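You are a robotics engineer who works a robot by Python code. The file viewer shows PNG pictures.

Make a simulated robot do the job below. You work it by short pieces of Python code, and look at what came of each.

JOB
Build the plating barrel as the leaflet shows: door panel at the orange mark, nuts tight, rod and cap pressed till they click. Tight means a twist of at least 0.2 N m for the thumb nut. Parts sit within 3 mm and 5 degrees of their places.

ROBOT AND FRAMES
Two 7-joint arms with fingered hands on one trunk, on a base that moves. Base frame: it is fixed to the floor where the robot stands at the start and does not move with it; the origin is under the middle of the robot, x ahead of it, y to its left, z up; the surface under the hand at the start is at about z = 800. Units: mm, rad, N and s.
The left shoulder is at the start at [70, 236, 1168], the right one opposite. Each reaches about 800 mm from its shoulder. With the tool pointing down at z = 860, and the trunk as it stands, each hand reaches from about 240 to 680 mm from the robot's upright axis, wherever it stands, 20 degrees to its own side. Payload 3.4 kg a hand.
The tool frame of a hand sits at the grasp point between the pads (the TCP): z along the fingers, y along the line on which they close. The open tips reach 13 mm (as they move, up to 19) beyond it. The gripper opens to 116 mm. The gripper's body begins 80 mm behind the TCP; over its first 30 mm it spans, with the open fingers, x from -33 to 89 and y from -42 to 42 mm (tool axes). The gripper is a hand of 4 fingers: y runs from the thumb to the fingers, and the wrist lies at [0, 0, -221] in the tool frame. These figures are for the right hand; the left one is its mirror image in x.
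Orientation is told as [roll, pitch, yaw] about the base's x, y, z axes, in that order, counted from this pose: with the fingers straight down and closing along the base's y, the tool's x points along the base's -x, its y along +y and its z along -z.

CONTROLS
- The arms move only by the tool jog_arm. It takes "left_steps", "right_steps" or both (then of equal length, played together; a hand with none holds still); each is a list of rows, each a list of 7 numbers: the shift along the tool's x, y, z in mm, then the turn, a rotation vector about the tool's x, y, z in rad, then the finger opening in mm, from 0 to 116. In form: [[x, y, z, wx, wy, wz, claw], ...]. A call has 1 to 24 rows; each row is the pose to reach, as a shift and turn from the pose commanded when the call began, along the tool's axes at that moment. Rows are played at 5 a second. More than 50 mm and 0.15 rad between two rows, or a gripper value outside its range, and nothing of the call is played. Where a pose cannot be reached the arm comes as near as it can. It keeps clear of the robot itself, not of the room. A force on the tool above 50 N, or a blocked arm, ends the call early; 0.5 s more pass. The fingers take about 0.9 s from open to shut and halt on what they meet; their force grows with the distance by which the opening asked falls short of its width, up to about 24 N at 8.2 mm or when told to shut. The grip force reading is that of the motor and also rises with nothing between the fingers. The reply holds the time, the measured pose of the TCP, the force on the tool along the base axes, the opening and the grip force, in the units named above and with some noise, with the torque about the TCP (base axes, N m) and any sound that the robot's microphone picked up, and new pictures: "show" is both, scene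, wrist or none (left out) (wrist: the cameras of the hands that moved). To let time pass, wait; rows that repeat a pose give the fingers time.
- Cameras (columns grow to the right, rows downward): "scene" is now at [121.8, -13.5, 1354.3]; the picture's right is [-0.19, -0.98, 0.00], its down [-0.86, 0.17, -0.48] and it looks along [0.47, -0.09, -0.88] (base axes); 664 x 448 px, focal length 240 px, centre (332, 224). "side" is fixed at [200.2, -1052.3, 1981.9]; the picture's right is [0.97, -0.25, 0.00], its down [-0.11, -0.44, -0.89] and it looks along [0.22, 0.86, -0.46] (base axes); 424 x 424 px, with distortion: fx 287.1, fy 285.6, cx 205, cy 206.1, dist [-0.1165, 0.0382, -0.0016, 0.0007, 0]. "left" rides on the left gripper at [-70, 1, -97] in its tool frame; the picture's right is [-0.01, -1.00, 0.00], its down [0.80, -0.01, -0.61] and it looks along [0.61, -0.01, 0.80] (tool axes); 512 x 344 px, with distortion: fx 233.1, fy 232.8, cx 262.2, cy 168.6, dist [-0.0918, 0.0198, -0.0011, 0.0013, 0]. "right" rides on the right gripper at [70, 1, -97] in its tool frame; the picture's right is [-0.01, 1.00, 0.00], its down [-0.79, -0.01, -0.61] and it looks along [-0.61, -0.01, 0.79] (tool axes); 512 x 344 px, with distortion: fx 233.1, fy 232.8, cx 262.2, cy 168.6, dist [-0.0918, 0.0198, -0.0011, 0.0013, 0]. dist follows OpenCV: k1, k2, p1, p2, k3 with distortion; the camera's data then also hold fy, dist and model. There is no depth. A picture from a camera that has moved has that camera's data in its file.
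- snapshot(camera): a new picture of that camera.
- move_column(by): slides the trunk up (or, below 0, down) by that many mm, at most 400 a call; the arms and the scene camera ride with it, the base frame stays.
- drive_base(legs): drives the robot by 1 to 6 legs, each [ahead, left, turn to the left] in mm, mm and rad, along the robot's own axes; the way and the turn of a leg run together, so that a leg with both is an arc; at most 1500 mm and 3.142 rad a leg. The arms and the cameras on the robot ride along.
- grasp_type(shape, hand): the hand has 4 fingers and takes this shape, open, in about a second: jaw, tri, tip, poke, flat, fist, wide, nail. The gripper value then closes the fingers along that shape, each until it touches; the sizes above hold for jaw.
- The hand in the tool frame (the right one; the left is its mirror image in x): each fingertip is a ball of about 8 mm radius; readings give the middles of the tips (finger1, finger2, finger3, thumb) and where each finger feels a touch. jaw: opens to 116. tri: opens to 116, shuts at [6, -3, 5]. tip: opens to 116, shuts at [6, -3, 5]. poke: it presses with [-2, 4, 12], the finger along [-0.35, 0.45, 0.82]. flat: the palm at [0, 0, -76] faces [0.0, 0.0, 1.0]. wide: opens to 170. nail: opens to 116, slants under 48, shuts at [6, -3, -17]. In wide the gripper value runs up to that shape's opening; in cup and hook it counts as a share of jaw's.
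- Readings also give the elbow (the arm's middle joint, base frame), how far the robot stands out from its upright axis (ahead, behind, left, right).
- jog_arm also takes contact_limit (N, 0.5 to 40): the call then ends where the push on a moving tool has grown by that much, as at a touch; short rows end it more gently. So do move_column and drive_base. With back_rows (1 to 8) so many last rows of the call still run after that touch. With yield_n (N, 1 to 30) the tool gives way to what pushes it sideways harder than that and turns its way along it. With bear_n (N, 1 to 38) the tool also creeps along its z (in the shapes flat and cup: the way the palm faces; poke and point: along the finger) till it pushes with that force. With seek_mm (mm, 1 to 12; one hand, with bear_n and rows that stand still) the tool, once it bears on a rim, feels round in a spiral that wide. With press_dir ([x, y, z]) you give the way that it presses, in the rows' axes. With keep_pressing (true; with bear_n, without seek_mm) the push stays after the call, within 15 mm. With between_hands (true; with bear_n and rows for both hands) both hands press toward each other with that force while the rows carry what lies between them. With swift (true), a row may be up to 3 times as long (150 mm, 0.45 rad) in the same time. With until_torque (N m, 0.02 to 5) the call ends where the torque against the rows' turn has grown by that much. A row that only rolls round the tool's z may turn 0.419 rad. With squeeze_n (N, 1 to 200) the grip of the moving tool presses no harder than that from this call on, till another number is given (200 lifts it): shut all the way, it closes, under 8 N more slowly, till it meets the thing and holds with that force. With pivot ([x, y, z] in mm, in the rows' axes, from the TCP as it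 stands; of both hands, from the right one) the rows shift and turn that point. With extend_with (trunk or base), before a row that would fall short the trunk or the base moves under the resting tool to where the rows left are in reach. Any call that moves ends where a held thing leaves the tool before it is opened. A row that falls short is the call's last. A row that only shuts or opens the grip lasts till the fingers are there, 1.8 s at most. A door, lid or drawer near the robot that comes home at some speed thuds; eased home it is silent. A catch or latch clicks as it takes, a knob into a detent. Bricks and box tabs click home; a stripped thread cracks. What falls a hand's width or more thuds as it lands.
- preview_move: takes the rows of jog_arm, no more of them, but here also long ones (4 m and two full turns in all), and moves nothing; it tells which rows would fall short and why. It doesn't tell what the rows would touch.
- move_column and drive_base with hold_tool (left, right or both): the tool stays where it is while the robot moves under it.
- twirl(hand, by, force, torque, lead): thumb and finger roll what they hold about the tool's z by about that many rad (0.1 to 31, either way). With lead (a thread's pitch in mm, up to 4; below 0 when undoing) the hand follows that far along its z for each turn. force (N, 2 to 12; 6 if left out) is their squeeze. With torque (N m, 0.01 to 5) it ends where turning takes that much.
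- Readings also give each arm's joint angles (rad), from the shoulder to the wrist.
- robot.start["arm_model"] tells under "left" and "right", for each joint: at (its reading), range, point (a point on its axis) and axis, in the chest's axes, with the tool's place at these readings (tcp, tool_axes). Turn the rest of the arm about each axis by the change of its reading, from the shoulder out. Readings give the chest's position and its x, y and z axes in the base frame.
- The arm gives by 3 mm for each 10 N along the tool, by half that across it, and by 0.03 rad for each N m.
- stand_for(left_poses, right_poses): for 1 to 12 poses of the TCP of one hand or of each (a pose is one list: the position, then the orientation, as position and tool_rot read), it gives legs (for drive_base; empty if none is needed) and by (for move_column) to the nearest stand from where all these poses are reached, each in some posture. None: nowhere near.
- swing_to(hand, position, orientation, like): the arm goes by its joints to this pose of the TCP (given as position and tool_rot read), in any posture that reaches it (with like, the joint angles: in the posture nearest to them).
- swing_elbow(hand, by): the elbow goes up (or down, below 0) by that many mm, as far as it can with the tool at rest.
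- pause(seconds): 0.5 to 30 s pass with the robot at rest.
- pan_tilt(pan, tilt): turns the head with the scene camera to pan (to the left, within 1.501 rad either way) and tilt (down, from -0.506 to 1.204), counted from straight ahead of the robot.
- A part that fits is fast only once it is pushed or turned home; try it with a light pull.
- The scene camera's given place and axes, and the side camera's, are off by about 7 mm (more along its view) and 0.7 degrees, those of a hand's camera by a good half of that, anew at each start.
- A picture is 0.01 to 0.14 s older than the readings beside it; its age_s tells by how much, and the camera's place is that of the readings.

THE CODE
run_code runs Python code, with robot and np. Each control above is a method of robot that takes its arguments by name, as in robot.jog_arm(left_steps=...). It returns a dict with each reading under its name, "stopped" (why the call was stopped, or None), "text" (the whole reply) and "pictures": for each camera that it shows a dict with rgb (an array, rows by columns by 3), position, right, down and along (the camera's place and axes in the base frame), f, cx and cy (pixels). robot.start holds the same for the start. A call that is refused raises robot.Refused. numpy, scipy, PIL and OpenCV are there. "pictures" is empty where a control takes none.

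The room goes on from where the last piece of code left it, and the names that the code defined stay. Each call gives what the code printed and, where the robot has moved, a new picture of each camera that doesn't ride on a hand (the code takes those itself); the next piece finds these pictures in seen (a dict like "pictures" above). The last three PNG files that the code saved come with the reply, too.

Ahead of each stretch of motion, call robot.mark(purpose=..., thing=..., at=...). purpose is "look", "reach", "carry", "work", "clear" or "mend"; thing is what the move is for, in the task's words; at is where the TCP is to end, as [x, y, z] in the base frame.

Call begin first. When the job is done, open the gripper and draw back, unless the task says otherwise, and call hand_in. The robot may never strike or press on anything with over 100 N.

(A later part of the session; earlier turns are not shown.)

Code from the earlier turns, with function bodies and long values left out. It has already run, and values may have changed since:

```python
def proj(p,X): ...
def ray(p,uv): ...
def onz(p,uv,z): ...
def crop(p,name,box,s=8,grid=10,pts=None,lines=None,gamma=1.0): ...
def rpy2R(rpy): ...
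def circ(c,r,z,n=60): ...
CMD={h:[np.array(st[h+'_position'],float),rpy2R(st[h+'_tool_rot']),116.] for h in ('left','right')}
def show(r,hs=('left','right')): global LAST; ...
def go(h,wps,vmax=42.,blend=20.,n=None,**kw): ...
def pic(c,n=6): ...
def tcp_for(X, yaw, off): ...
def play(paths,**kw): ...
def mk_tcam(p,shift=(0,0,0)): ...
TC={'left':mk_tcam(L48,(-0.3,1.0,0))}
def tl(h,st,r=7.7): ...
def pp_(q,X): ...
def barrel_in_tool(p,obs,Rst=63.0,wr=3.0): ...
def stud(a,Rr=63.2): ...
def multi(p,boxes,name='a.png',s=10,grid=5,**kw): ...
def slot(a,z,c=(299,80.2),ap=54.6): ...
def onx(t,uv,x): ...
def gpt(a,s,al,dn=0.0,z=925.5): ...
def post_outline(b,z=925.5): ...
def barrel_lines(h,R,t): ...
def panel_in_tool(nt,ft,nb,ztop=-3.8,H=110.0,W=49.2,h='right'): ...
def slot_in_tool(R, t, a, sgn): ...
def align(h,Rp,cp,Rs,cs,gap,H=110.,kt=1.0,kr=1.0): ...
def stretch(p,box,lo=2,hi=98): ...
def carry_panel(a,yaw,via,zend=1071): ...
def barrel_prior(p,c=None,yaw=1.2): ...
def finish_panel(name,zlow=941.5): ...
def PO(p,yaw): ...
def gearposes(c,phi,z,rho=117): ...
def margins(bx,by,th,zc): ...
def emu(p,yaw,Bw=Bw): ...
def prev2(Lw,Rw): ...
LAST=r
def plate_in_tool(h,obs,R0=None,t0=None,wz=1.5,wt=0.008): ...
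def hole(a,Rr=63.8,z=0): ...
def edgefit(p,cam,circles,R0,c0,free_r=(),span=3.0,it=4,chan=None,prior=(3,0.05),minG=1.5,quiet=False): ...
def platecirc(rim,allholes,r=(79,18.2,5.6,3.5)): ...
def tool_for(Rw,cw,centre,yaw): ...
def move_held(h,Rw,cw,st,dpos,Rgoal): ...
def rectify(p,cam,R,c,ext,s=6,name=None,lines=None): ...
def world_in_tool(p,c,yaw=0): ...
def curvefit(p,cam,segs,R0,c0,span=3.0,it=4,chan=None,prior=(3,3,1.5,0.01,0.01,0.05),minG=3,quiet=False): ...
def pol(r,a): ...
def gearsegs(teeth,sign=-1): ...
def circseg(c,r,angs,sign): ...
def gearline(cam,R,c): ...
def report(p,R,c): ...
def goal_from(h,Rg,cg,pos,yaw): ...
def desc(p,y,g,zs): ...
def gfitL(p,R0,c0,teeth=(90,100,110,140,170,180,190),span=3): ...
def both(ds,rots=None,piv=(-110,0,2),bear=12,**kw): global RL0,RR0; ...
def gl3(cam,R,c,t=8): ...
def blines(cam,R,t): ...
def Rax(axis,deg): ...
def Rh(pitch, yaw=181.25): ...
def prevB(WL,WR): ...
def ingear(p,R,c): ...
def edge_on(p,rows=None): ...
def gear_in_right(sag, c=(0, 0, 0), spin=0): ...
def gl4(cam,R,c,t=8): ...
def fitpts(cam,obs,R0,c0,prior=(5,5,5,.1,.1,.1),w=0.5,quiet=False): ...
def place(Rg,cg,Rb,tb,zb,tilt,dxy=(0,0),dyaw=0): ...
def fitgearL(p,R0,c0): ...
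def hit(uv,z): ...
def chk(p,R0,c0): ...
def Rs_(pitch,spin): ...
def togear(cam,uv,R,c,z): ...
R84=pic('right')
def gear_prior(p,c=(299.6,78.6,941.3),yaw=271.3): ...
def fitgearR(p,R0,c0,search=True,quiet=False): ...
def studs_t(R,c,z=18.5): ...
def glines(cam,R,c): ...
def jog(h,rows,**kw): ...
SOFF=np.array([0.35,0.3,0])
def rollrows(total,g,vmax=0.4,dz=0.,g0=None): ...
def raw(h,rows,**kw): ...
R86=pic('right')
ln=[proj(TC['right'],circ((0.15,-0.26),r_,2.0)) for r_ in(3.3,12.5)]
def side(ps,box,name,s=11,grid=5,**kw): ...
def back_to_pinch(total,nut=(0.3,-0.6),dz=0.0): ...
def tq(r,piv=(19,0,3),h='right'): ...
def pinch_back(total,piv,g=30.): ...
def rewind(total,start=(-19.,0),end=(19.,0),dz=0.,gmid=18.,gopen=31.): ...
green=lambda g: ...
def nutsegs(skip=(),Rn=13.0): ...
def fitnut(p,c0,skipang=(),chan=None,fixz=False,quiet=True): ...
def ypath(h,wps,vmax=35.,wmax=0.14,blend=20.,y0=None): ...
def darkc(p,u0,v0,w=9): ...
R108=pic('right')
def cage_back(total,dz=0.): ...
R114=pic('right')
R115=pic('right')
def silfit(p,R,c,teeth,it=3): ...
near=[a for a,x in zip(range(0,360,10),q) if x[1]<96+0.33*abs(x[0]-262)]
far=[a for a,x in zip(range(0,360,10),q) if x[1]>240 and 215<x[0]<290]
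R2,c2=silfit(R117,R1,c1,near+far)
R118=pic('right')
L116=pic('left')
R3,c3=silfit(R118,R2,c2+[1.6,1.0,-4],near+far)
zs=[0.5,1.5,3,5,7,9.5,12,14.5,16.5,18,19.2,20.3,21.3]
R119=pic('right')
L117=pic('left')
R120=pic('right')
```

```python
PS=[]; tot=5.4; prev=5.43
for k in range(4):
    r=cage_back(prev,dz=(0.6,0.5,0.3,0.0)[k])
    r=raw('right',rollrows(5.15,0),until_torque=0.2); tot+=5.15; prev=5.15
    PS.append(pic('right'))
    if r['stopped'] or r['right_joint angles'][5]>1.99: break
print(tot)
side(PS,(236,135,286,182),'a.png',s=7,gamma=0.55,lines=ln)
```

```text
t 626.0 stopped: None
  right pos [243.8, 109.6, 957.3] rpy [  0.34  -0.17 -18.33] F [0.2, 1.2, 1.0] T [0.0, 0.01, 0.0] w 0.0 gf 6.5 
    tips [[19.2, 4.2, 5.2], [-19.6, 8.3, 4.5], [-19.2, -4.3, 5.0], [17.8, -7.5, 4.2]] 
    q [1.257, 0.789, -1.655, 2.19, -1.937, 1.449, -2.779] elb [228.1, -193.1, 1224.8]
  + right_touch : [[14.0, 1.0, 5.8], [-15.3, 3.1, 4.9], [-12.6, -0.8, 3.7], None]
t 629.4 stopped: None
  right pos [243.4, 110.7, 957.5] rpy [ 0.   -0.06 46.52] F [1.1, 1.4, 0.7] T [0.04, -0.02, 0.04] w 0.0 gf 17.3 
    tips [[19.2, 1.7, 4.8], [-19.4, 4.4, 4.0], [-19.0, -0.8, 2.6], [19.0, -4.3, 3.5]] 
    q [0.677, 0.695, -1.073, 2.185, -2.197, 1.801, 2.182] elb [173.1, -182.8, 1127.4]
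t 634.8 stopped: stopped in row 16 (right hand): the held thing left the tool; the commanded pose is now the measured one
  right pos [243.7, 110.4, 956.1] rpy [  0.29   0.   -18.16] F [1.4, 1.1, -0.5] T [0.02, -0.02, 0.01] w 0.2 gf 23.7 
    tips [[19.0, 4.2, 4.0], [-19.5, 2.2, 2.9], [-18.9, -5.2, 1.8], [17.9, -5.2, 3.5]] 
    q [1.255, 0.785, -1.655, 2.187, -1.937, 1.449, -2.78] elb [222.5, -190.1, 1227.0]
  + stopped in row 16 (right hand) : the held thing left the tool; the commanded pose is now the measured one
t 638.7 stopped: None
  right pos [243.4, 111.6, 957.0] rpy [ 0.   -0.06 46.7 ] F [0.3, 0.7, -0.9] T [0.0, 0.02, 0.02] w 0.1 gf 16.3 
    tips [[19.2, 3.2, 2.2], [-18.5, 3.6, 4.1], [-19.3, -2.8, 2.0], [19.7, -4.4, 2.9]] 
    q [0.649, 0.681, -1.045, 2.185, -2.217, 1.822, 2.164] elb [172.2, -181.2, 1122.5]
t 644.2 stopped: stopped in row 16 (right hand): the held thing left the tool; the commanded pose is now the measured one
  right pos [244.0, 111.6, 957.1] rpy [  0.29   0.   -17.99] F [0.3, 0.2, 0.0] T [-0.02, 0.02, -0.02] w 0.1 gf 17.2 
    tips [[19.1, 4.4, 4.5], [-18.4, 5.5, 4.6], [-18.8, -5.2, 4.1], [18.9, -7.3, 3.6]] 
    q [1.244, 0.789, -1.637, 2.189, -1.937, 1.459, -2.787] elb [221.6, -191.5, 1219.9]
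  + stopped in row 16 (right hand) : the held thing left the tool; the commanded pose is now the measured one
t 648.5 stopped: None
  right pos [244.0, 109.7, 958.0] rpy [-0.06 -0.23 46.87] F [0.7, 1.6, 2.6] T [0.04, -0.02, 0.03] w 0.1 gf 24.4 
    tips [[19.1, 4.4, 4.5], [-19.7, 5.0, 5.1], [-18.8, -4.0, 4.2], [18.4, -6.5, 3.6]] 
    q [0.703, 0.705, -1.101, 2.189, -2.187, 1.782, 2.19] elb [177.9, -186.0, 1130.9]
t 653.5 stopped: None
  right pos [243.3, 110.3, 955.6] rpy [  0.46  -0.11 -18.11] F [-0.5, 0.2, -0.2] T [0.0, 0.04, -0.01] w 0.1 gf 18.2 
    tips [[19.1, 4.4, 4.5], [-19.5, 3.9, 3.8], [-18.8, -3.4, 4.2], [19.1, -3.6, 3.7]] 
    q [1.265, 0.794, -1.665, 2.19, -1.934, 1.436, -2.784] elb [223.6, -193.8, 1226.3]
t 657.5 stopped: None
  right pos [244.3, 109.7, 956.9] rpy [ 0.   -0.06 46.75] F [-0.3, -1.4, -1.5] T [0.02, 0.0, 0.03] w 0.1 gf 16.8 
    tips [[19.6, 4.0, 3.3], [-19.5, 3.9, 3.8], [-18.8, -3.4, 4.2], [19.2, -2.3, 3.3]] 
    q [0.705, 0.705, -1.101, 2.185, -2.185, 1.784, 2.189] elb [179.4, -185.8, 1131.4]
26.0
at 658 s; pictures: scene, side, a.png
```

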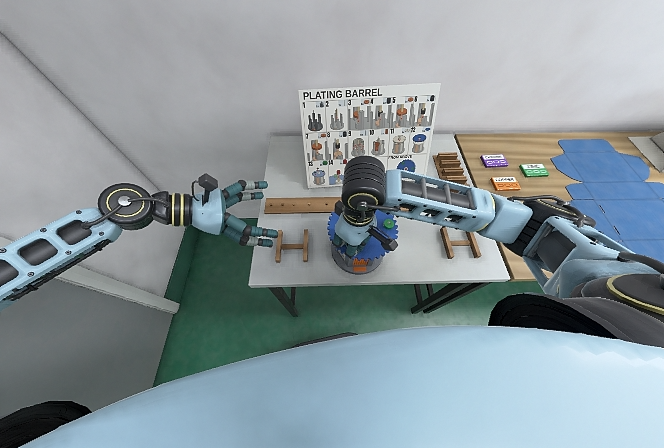

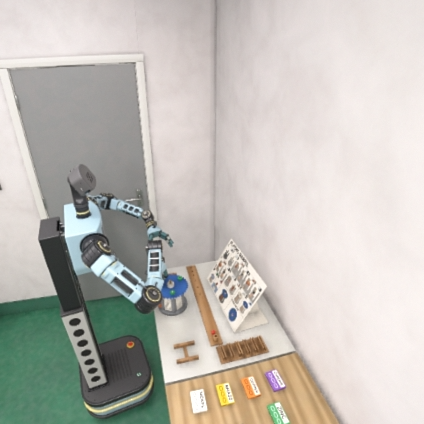

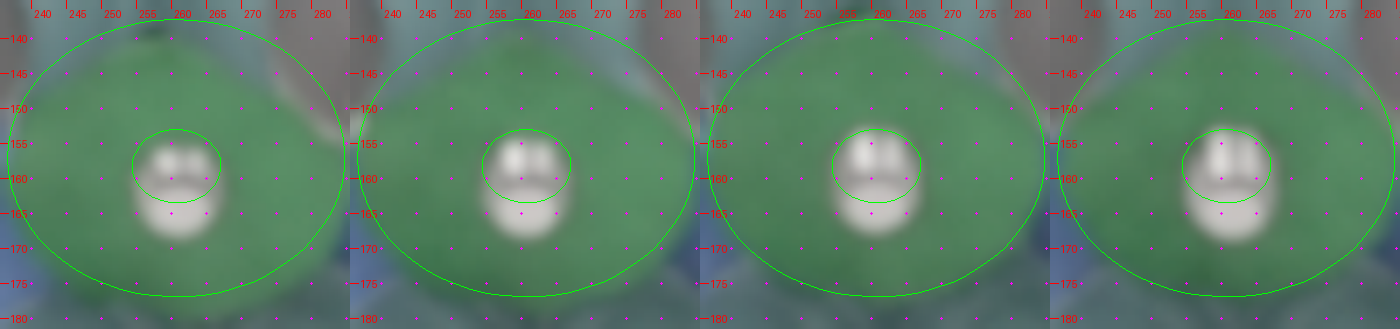

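```python
rows=rewind(3.69,(0.,0.),(19.,0.),dz=-0.2,gmid=16.)
rows+=[rows[-1][:6]+[g] for g in(22.,0.,0.)]
print(len(rows))
r=raw('right',rows); tq(r)
R121=pic('right')
Rn,cn,s=fitnut(R121,(19,0,2.5),skipang=((60,130),(230,300))); print(cn,s)
R122=R121
if abs(cn[0]-19)<2.5 and abs(cn[1])<2 and r['right_grasp_force']>15:
    r=raw('right',[[0,0,0,0,0,0.14*(i+1),0.] for i in range(24)],pivot=[19.,0.,0.],until_torque=0.24); tq(r)
    R122=pic('right')
side([R121,R122],(222,85,302,165),'a.png',s=9,gamma=0.6)
```

```text
17
t 664.6 stopped: None
  right pos [239.2, 92.3, 956.9] rpy [  -0.11    0.34 -101.99] F [0.8, -0.6, -0.2] T [-0.06, -0.06, -0.03] w 19.4 gf 23.7 
    tips [[18.8, 17.0, 3.8], [-19.1, 4.7, 0.5], [-18.8, -5.3, 0.2], [17.9, -16.0, 3.0]] 
    q [1.127, 0.864, -1.532, 2.238, -1.983, 1.51, -1.372] elb [207.6, -212.8, 1206.1]
  + left_mean force : [-0.35, 0.11, 0.01]
  + right_mean force : [0.22, 0.32, 0.35]
  + right_touch : [[19.7, 12.8, 3.6], None, None, [18.5, -11.6, 2.5]]
   torque about the nut [-0.07 -0.06 -0.03] F [0.22 0.32 0.35]
[18.76  0.12  3.07] 0.17658035792889706
t 668.5 stopped: stopped in row 14 (right hand): the torque grew by the amount asked; the commanded pose is now the measured one
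  right pos [227.0, 119.3, 957.3] rpy [ -0.23  -0.06 151.32] F [0.9, 0.1, -0.7] T [-0.03, 0.01, 0.18] w 19.0 gf 24.4 
    tips [[18.8, 17.0, 3.8], [-19.1, 4.7, 0.5], [-18.8, -5.3, 0.2], [17.9, -16.3, 4.1]] 
    q [0.93, 0.738, -1.353, 2.215, -2.082, 1.656, 0.51] elb [201.9, -186.1, 1165.9]
  + right_touch : [[17.6, 12.5, 4.3], None, None, [17.3, -11.9, 4.5]]
  + stopped in row 14 (right hand) : the torque grew by the amount asked; the commanded pose is now the measured one
   torque about the nut [-0.04  0.    0.17] F [ 0.9  0.1 -0.7]
at 669 s; pictures: scene, side, a.png
```

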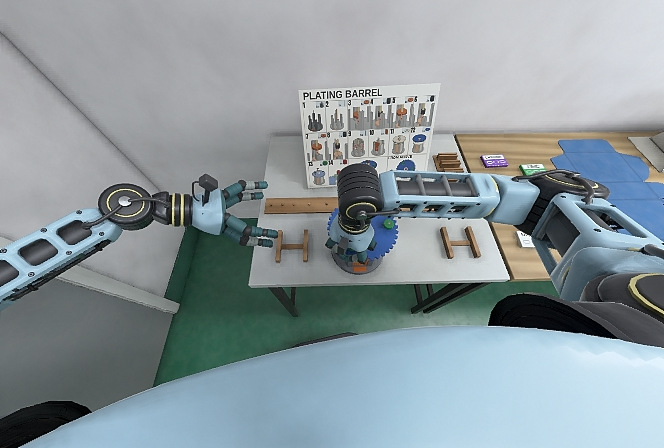

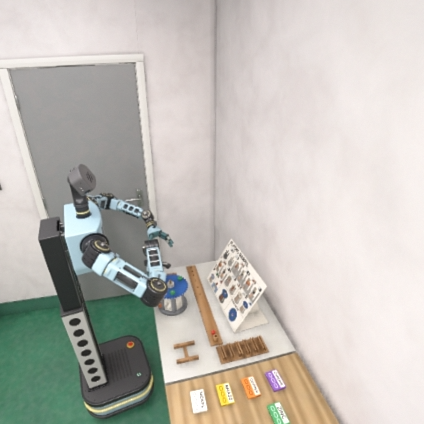

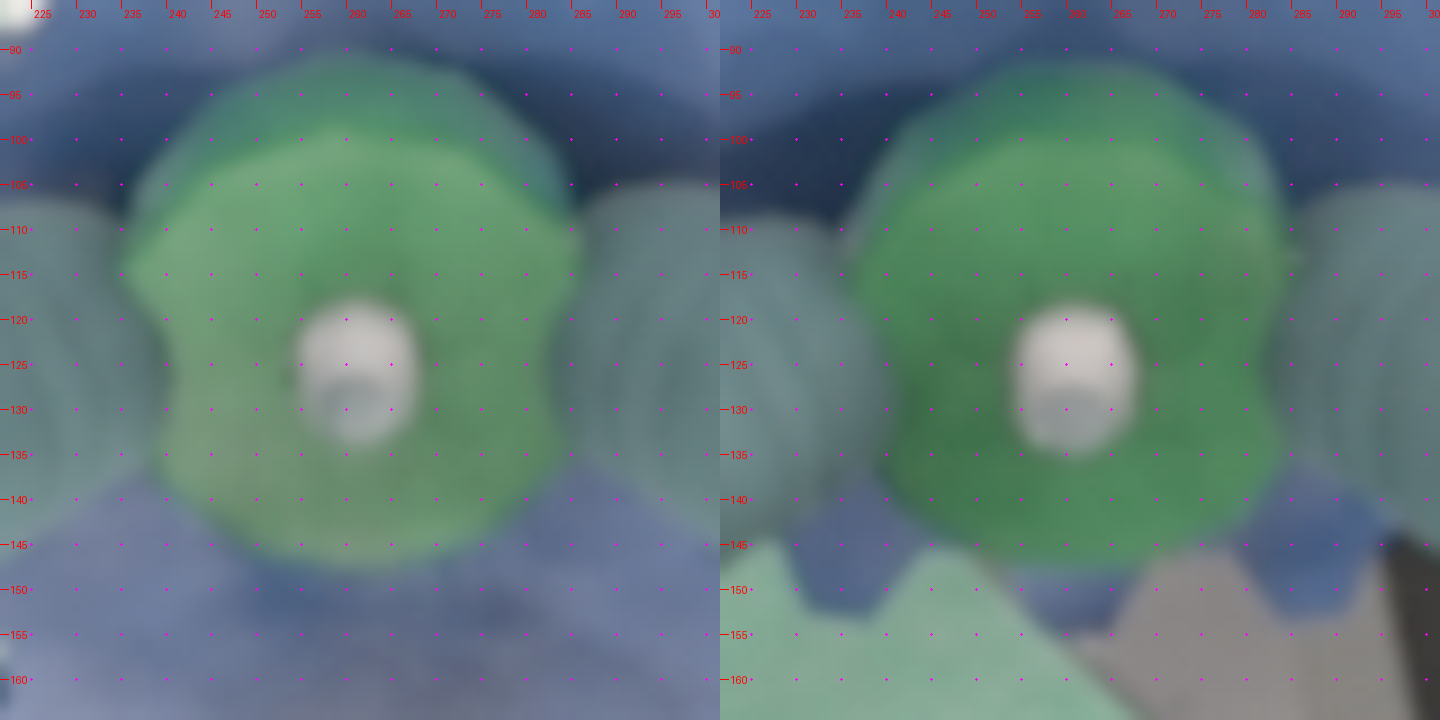

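```python
Rn0,cn0,s=fitnut(R122,(19,0,3),skipang=((60,130),(230,300)))
r=raw('right',[[0,0,0.2*min(i+1,3),0,0,0.05*(i+1),0.] for i in range(5)],pivot=[19.,0.,0.]); tq(r)
R123=pic('right')
Rn1,cn1,s=fitnut(R123,(19,0,3),skipang=((60,130),(230,300)))
ang=lambda R:np.degrees(np.arctan2(R[1,0],R[0,0]))%30
print(ang(Rn),ang(Rn0),ang(Rn1),cn0,cn1)
side([R122,R123],(222,85,302,165),'a.png',s=9,gamma=0.6)
```

```text
t 670.1 stopped: None
  right pos [229.1, 124.6, 956.6] rpy [ -0.29  -0.06 137.45] F [-1.3, -1.4, 0.1] T [-0.03, 0.04, 0.33] w 19.1 gf 24.2 
    tips [[18.8, 17.0, 3.8], [-19.1, 4.7, 0.5], [-18.8, -5.3, 0.2], [18.1, -16.1, 4.0]] 
    q [0.904, 0.714, -1.323, 2.197, -2.1, 1.679, 0.742] elb [202.9, -179.1, 1159.5]
  + right_touch : [[18.0, 13.1, 3.9], None, None, [19.5, -12.2, 3.9]]
   torque about the nut [-0.02  0.04  0.37] F [-1.3 -1.4  0.1]
27.366156520625843 14.836601111827695 12.065903512743944 [19.56  0.03  0.5 ] [19.37  0.36  1.83]
at 670 s; pictures: scene, side, a.png
```

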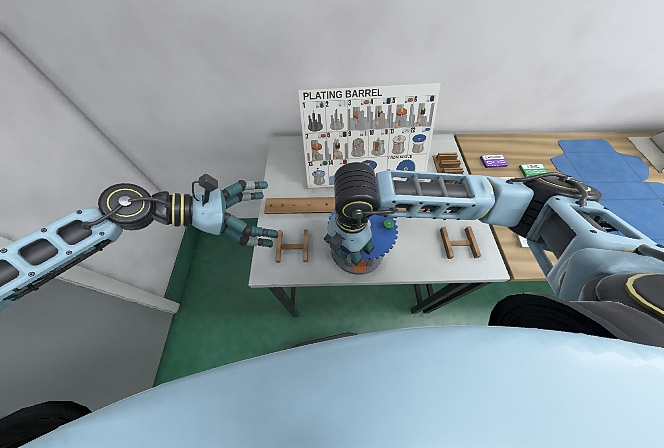

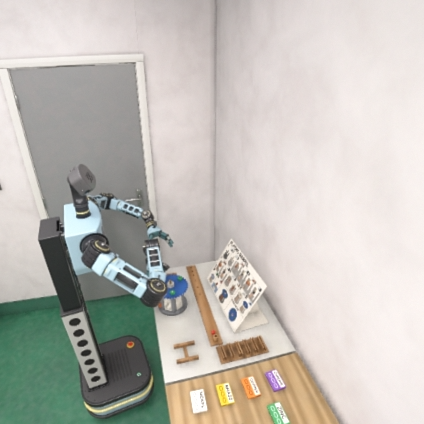

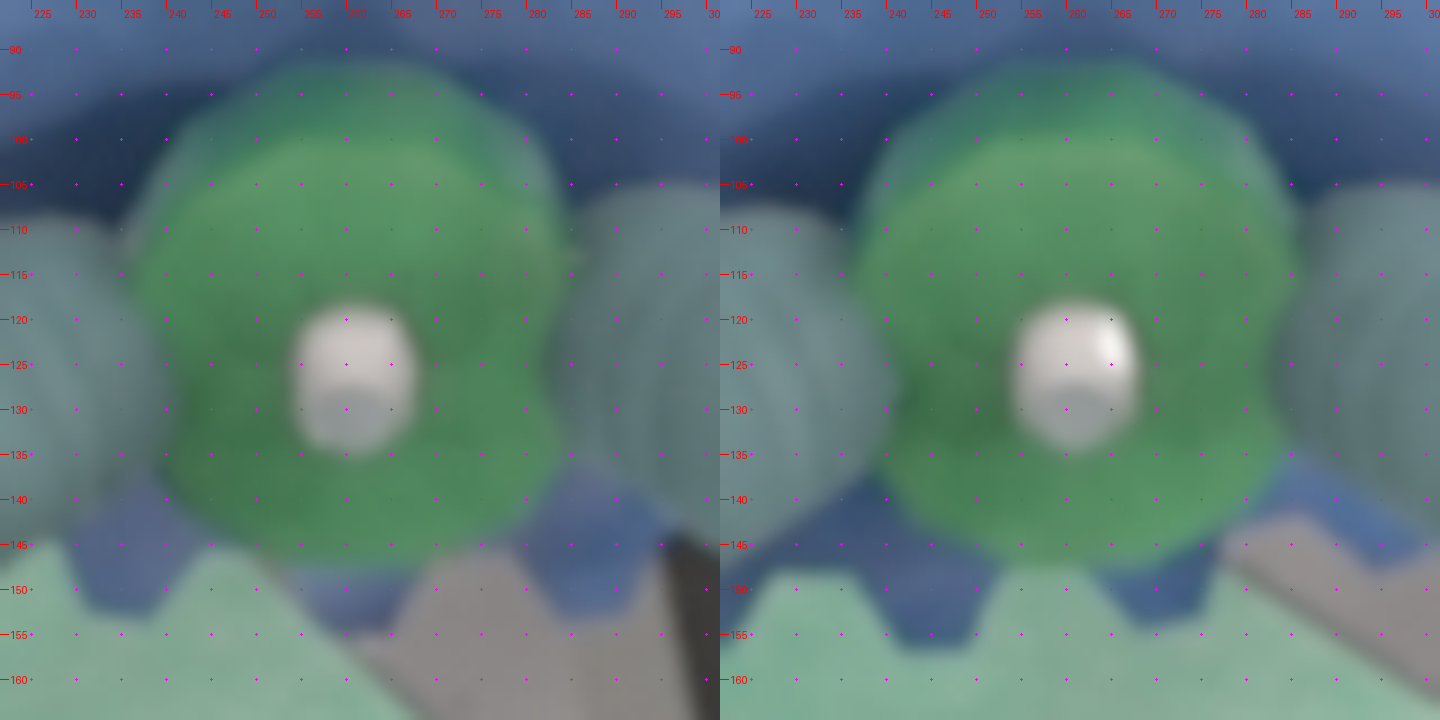

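```python
def wray(p,uv):
    st=p['st']; h=p['cam']; Rm=rpy2R(st[h+'_tool_rot']); return np.array(st[h+'_position'])+Rm@TC[h]['position'],Rm@ray(TC[h],uv)[0]
def atz(p,uv,z): o,d=wray(p,uv); return o+d*(z-o[2])/d[2]
for z in(818,821,824,827):
    print(z,atz(R114,(264,170),z).round(1),atz(R115,(259.5,215.3),z).round(1),'w',np.linalg.norm(atz(R114,(252.2,170),z)-atz(R114,(275.9,170),z)).round(1),np.linalg.norm(atz(R115,(245.2,215.3),z)-atz(R115,(273.9,215.3),z)).round(1))
for z in(804,806,808): print('bottom near edge',z,atz(R114,(264,149.3),z).round(1),atz(R115,(259.8,188),z).round(1))
print('nut3',atz(R114,(263.3,119.65),821).round(1),atz(R115,(257.9,160.9),821).round(1))
crop(R115,'a.png',(235,178,285,232),16,5,gamma=0.6)
crop(R86,'b.png',(70,155,135,200),14,5,gamma=0.7)
crop(R84,'c.png',(385,140,480,230),11,0,gamma=0.8)
```

```text
818 [ 459.1 -169.   818. ] [ 458.9 -171.8  818. ] w 18.5 18.8
821 [ 459.1 -166.7  821. ] [ 459.  -168.4  821. ] w 18.1 18.3
824 [ 459.  -164.4  824. ] [ 459. -165.  824.] w 17.7 17.7
827 [ 459.  -162.1  827. ] [ 459.1 -161.6  827. ] w 17.3 17.2
bottom near edge 804 [ 459.3 -158.8  804. ] [ 459.3 -160.3  804. ]
bottom near edge 806 [ 459.3 -157.6  806. ] [ 459.3 -158.5  806. ]
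bottom near edge 808 [ 459.3 -156.3  808. ] [ 459.3 -156.7  808. ]
nut3 [ 458.8 -125.   821. ] [ 458.8 -126.   821. ]
at 670 s; pictures: a.png, b.png, c.png
```

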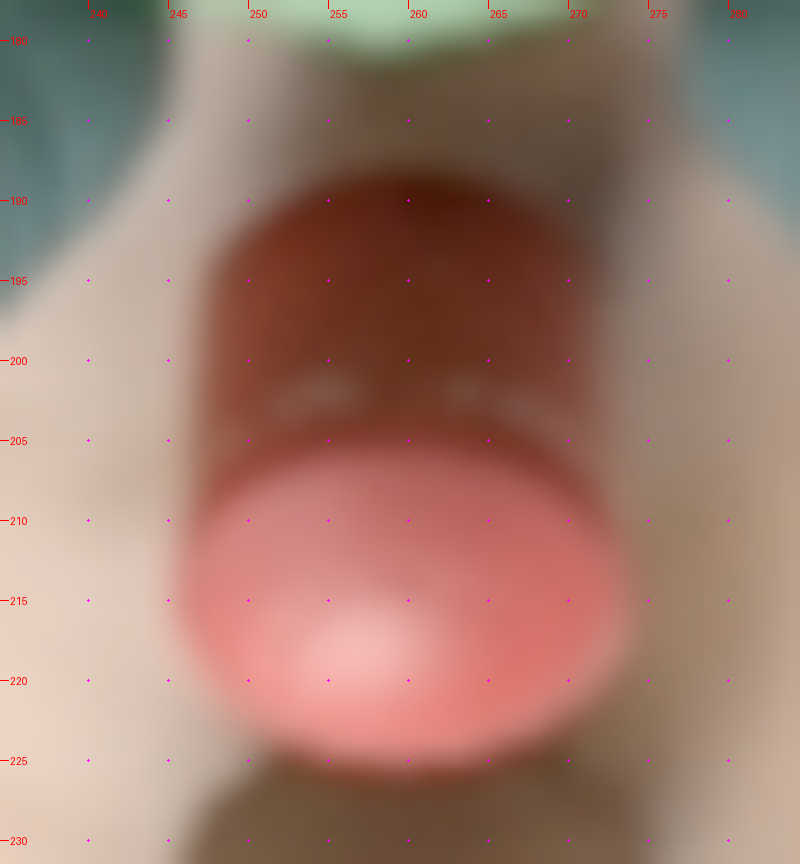

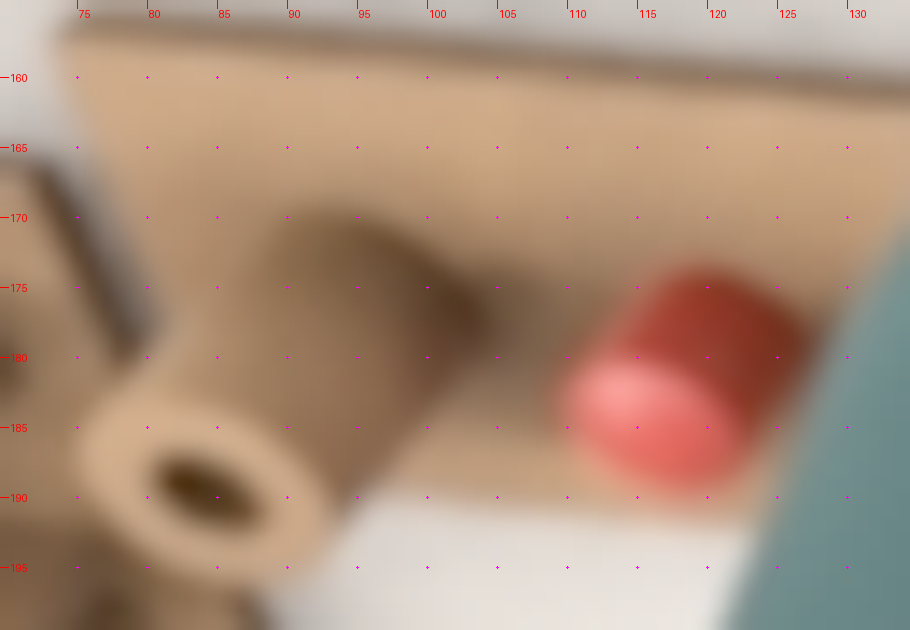

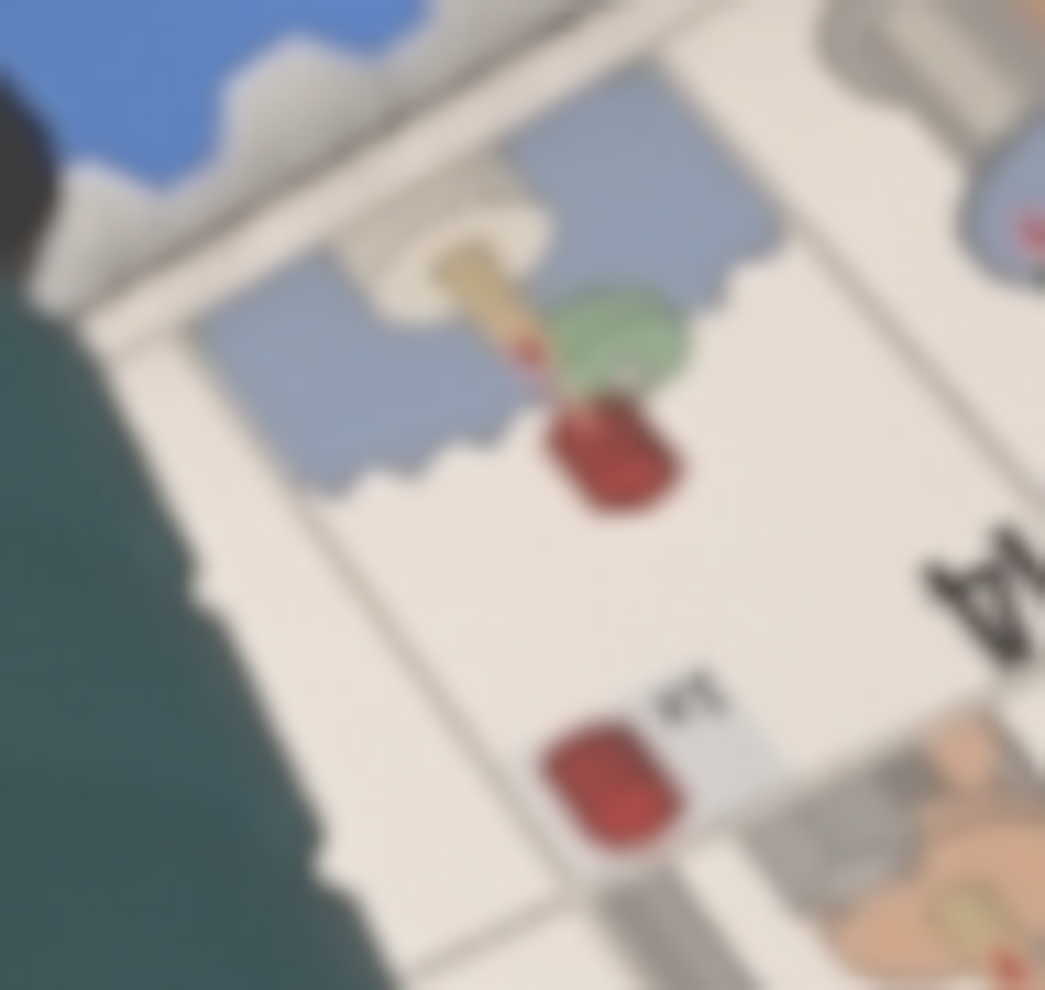

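```python
CAP=np.array([459.2,-165.5]); yc=110
pc=tcp_for((CAP[0],CAP[1],866),yc,(19,0,0)); print(pc)
robot.mark(purpose='reach',thing='red cap',at=[float(pc[0]),float(pc[1]),823.5])
r=raw('right',[[0,0,-0.5,0,0,0,31.]])
p0=CMD['right'][0].copy()
P=ypath('right',[(p0+[0,0,52],136,31),((330,20,1012),128,27),((435,-120,945),114,26),(pc,yc,26)],y0=137.4,wmax=0.145,vmax=38,blend=18)
print(len(P)); print(np.array([p for p,_,_ in P]).round(0).tolist())
r=play({'right':P})
R124=pic('right'); L118=pic('left')
st=LAST; Rm=rpy2R(st['right_tool_rot']); pm=np.array(st['right_position']); ct=Rm.T@(np.r_[CAP,823.5]-pm); print(ct)
crop(R124,'a.png',(200,40,320,160),9,10,gamma=0.8,lines=[proj(TC['right'],circ(ct[:2],8.75,ct[2]))])
crop(L118,'b.png',(220,0,370,90),8,5,gamma=0.8)
```

```text
[ 452.7  -147.65  866.  ]
t 671.5 stopped: None
  right pos [230.0, 124.0, 958.4] rpy [ -0.23  -0.06 136.99] F [-0.2, -0.6, 0.7] T [0.01, 0.0, -0.03] w 30.2 gf 0.0 
    tips [[18.7, 23.1, 3.9], [-19.2, 21.4, 4.9], [-18.1, -21.8, 3.7], [18.0, -23.0, 5.0]] 
    q [0.902, 0.717, -1.319, 2.201, -2.098, 1.681, 0.75] elb [203.0, -181.9, 1157.8]
14
[[230.0, 124.0, 970.0], [231.0, 123.0, 1002.0], [251.0, 102.0, 1011.0], [278.0, 75.0, 1011.0], [304.0, 47.0, 1012.0], [330.0, 20.0, 1011.0], [351.0, -9.0, 998.0], [373.0, -37.0, 985.0], [394.0, -65.0, 971.0], [415.0, -94.0, 958.0], [435.0, -120.0, 941.0], [443.0, -133.0, 907.0], [450.0, -144.0, 877.0], [453.0, -148.0, 866.0]]
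t 675.5 stopped: None
  right pos [450.7, -149.8, 866.0] rpy [  0.     0.29 109.89] F [0.1, -0.6, -0.7] T [0.01, 0.01, 0.01] w 26.3 gf 0.1 
    tips [[18.7, 22.1, 5.3], [-19.3, 22.1, 3.9], [-18.7, -21.6, 4.2], [17.9, -20.3, 5.0]] 
    q [0.833, 0.956, -1.108, 1.23, -1.906, 1.283, 0.059] elb [171.7, -239.7, 1182.3]
[17.44 -2.65 42.59]
at 675 s; pictures: scene, side, a.png, b.png
```

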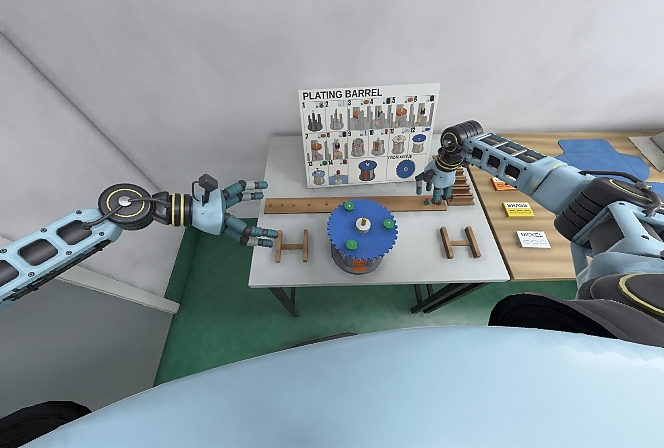

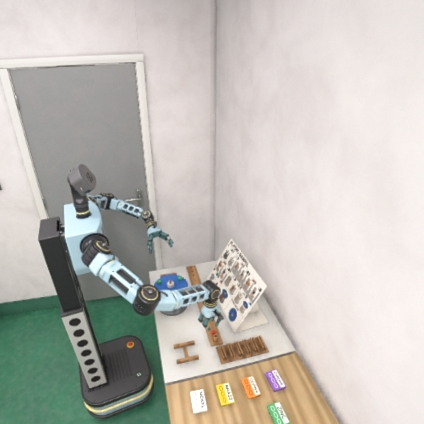

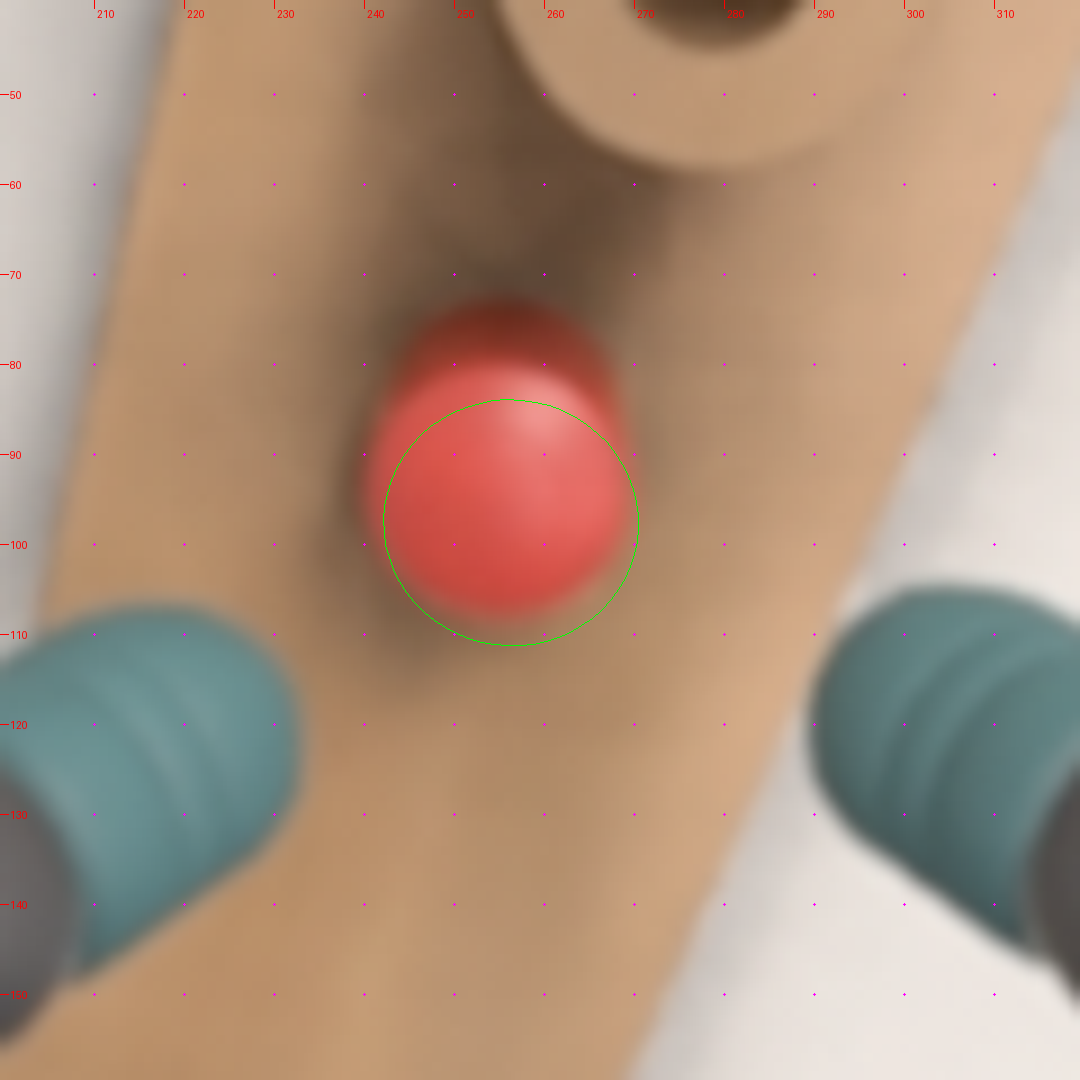

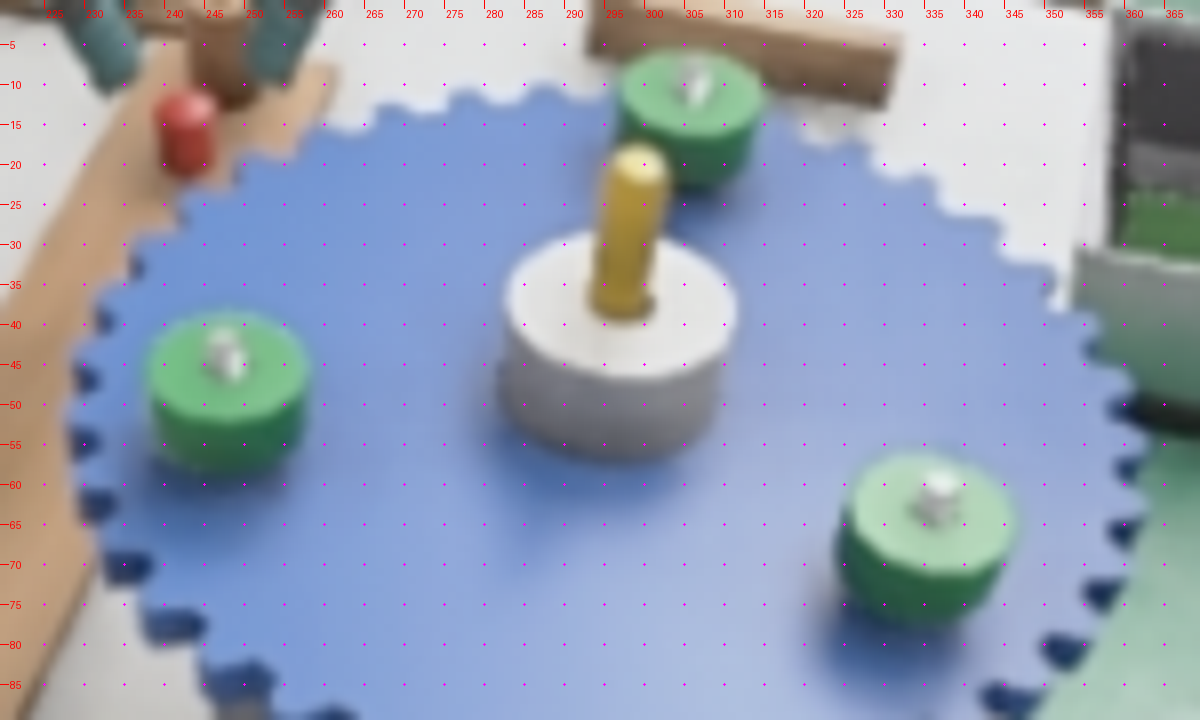

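```python
X=onz(TC['right'],(254.5,94),42.6)[0]; print(X,pm+Rm@X)
r=go('right',[((454.9,-149.0,824.2),None,25)],vmax=14,contact_limit=3)
R125=pic('right')
redch=lambda g: g[...,0]-2.0*g[...,1]+g[...,2]
crop(R125,'a.png',(210,85,310,165),11,5,gamma=0.7,lines=[proj(TC['right'],circ((19,0),9,0.))]+tl('right',LAST))
```

```text
[20.02 -3.68 42.6 ] [ 461.04 -167.57  823.5 ]
t 677.7 stopped: None
  right pos [455.3, -148.9, 822.6] rpy [  0.     0.17 109.89] F [-1.2, 0.3, 0.0] T [0.02, 0.01, -0.01] w 25.7 gf 0.1 
    tips [[19.5, 21.2, 3.9], [-18.3, 20.6, 3.6], [-18.7, -21.6, 4.2], [18.1, -19.5, 5.0]] 
    q [0.808, 0.855, -1.126, 1.058, -1.92, 1.197, -0.01] elb [177.5, -216.8, 1164.5]
  cmd [ 454.9 -149.   824.2] [  0.   0. 110.] err [ 0.4  0.1 -1.6] [-0.16 -0.06 -0.11]
at 678 s; pictures: scene, side, a.png
```

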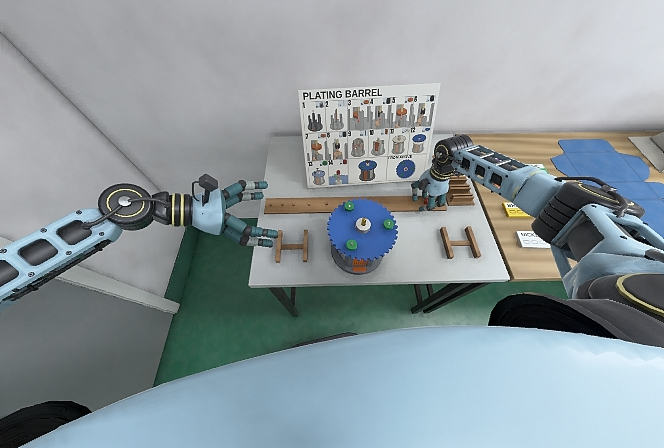

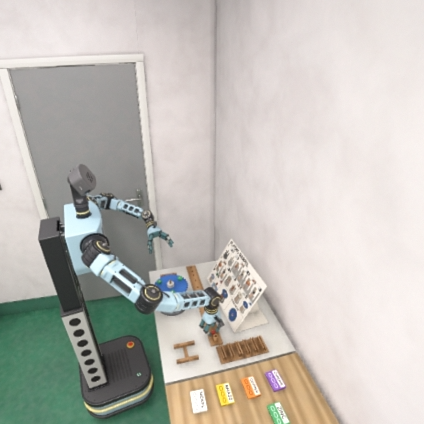

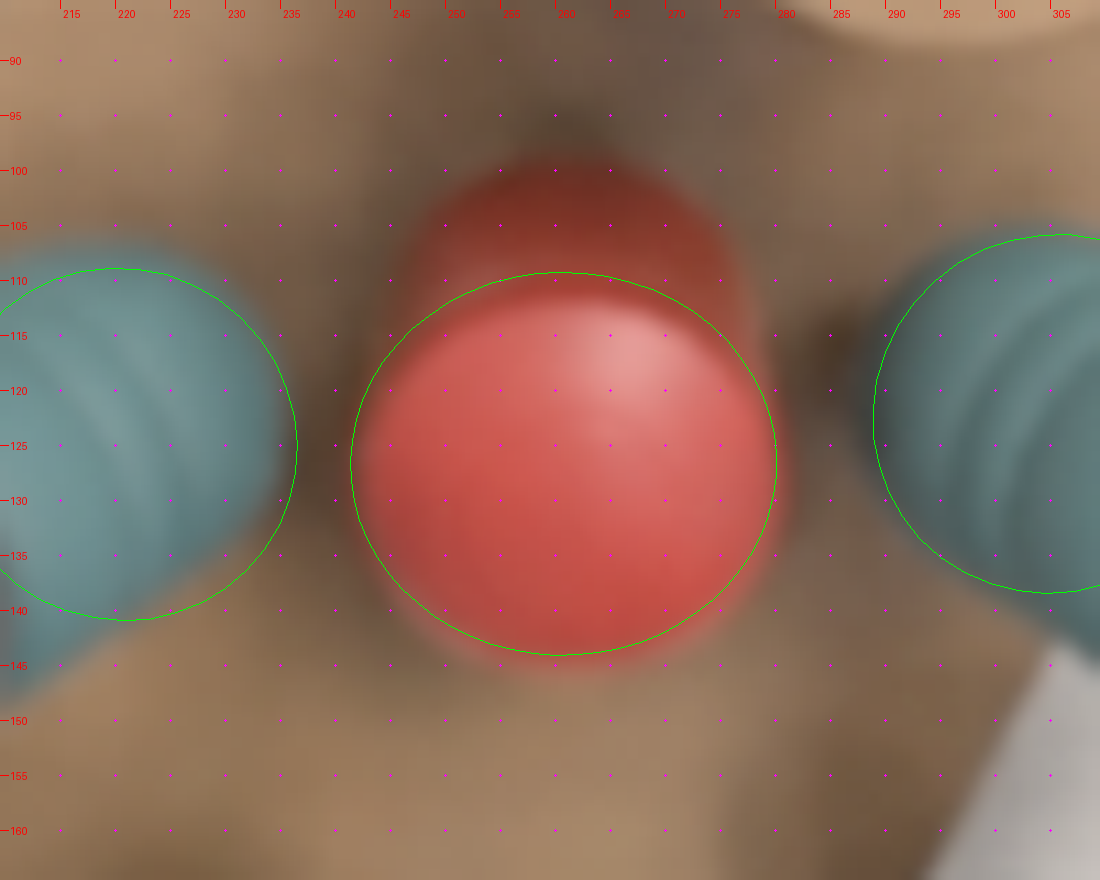

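```python
print(CMD['right'], LAST.keys() if hasattr(LAST,'keys') else type(LAST))
p=pic('right'); 
from PIL import Image
Image.fromarray(p['rgb']).resize((1024,688),Image.LANCZOS).save('R126.png')
ps=pic('scene'); Image.fromarray(ps['rgb']).resize((1328,896),Image.LANCZOS).save('S126.png')
```

```text
[array([ 454.9, -149. ,  824.2]), array([[ 0.34, -0.94,  0.  ],
       [-0.94, -0.34, -0.  ],
       [ 0.  ,  0.  , -1.  ]]), 25.0] dict_keys(['stopped', 'text', 'time', 'left_position', 'left_tool_rot', 'left_ft_force', 'left_wrist_torque', 'left_gripper_width', 'left_grasp_force', 'left_shape', 'left_fingertips', 'left_joint angles', 'left_elbow', 'right_position', 'right_tool_rot', 'right_ft_force', 'right_wrist_torque', 'right_gripper_width', 'right_grasp_force', 'right_shape', 'right_fingertips', 'right_joint angles', 'right_elbow', "right joints allow a turn about the tool's z of", 'trunk travel left (down, up)', 'robot x, y, heading', 'stands out', 'chest position', 'chest axes', 'head pan, tilt', 'pictures'])
at 678 s; pictures: R126.png, S126.png
```

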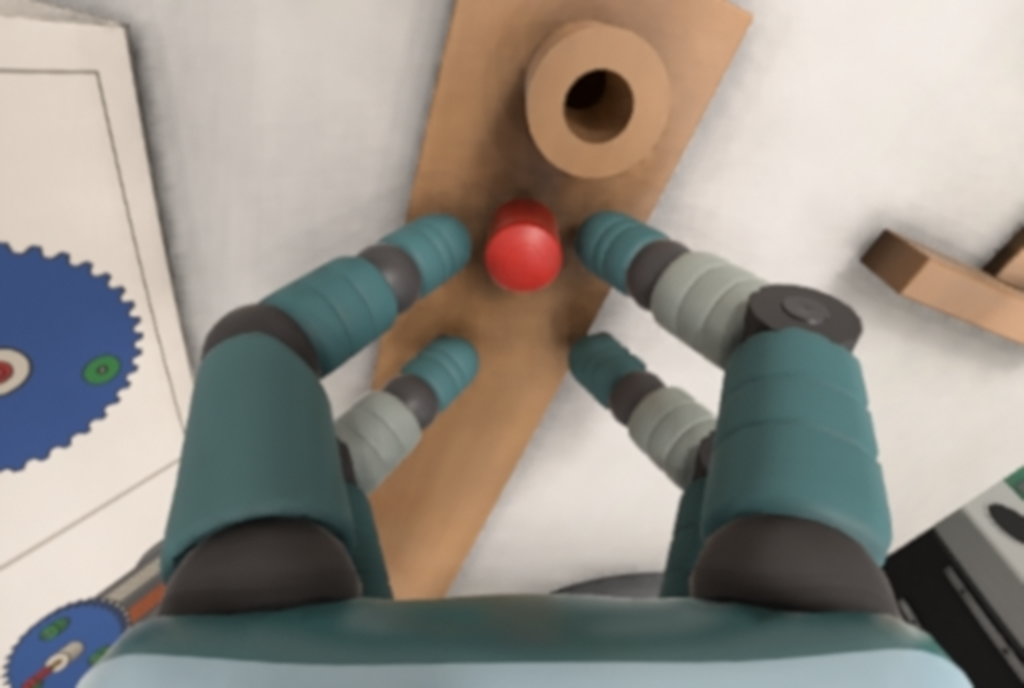

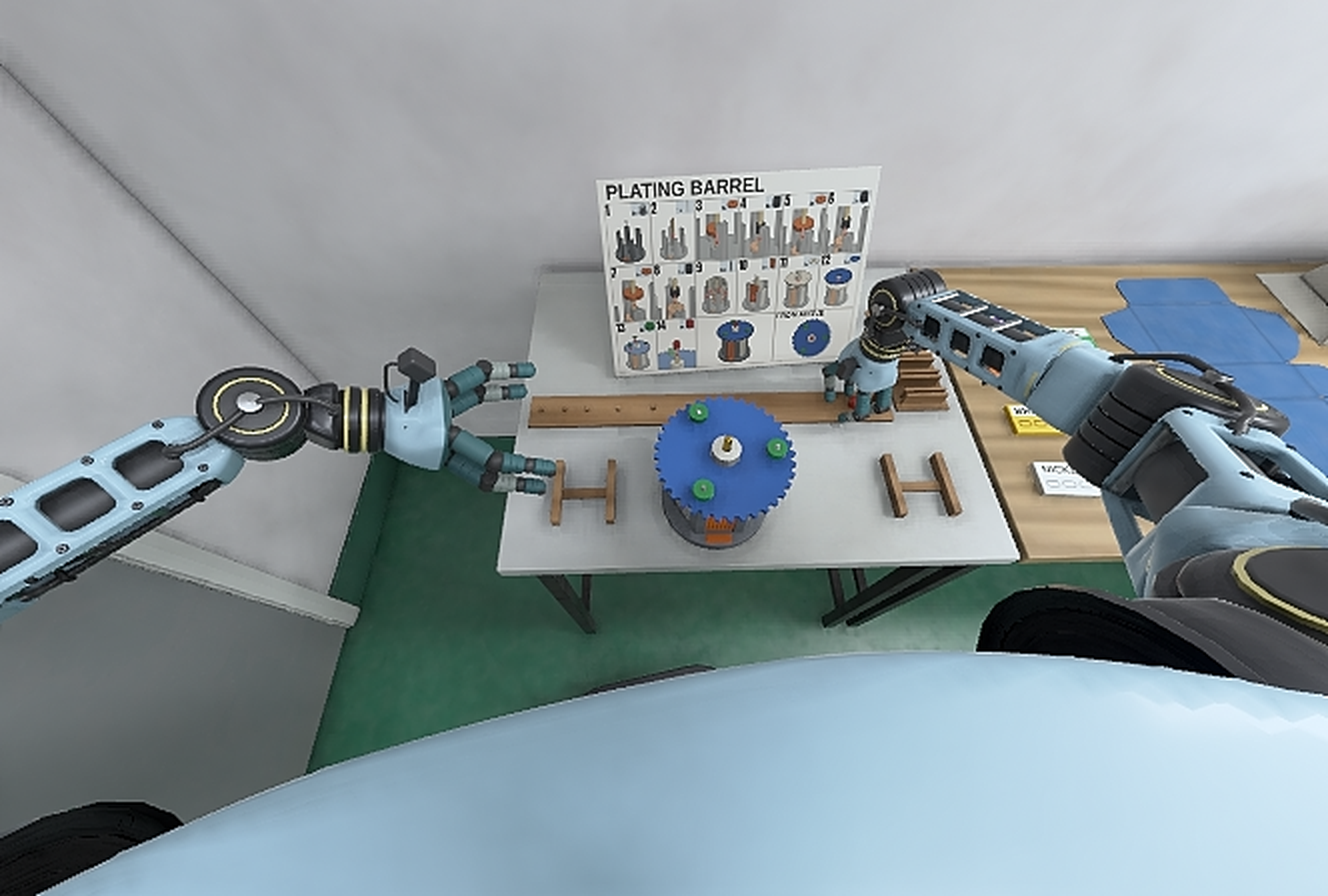

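```python
r=raw('right',[[-0.3,0,0,0,0,0,21],[-0.3,0,0,0,0,0,12],[-0.3,0,0,0,0,0,0]],squeeze_n=7)
show(r,('right',))
print(r['right_fingertips'])
p=pic('right'); p127=p
crop(p,'R127.png',(200,80,330,200),s=7)
```

```text
t 679.2 stopped: None
  right pos [455.4, -149.7, 821.9] rpy [  0.     0.17 109.89] F [-0.2, -0.5, -0.2] T [-0.03, 0.03, -0.05] w 15.2 gf 6.5 
    tips [[19.0, 13.7, 3.3], [-18.7, 5.7, 0.7], [-19.5, -6.0, 1.0], [17.6, -13.8, 3.9]] 
    q [0.808, 0.853, -1.127, 1.056, -1.922, 1.196, -0.007] elb [179.3, -216.7, 1163.6]
  + left_mean force : [0.07, 0.26, 0.21]
  + right_mean force : [0.09, 0.42, 0.19]
  + right_touch : [[18.0, 8.9, 2.3], None, None, [18.5, -9.3, 2.9]]
t 679.2 stopped: None
  right pos [455.4, -149.7, 821.9] rpy [  0.     0.17 109.89] F [-0.2, -0.5, -0.2] T [-0.03, 0.03, -0.05] w 15.2 gf 6.5 
    tips [[19.0, 13.7, 3.3], [-18.7, 5.7, 0.7], [-19.5, -6.0, 1.0], [17.6, -13.8, 3.9]] 
    q [0.808, 0.853, -1.127, 1.056, -1.922, 1.196, -0.007] elb [179.3, -216.7, 1163.6]
  + left_mean force : [0.07, 0.26, 0.21]
  + right_mean force : [0.09, 0.42, 0.19]
  + right_touch : [[18.0, 8.9, 2.3], None, None, [18.5, -9.3, 2.9]]
[[19.0, 13.7, 3.3], [-18.7, 5.7, 0.7], [-19.5, -6.0, 1.0], [17.6, -13.8, 3.9]]
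at 679 s; pictures: scene, side, R127.png
```

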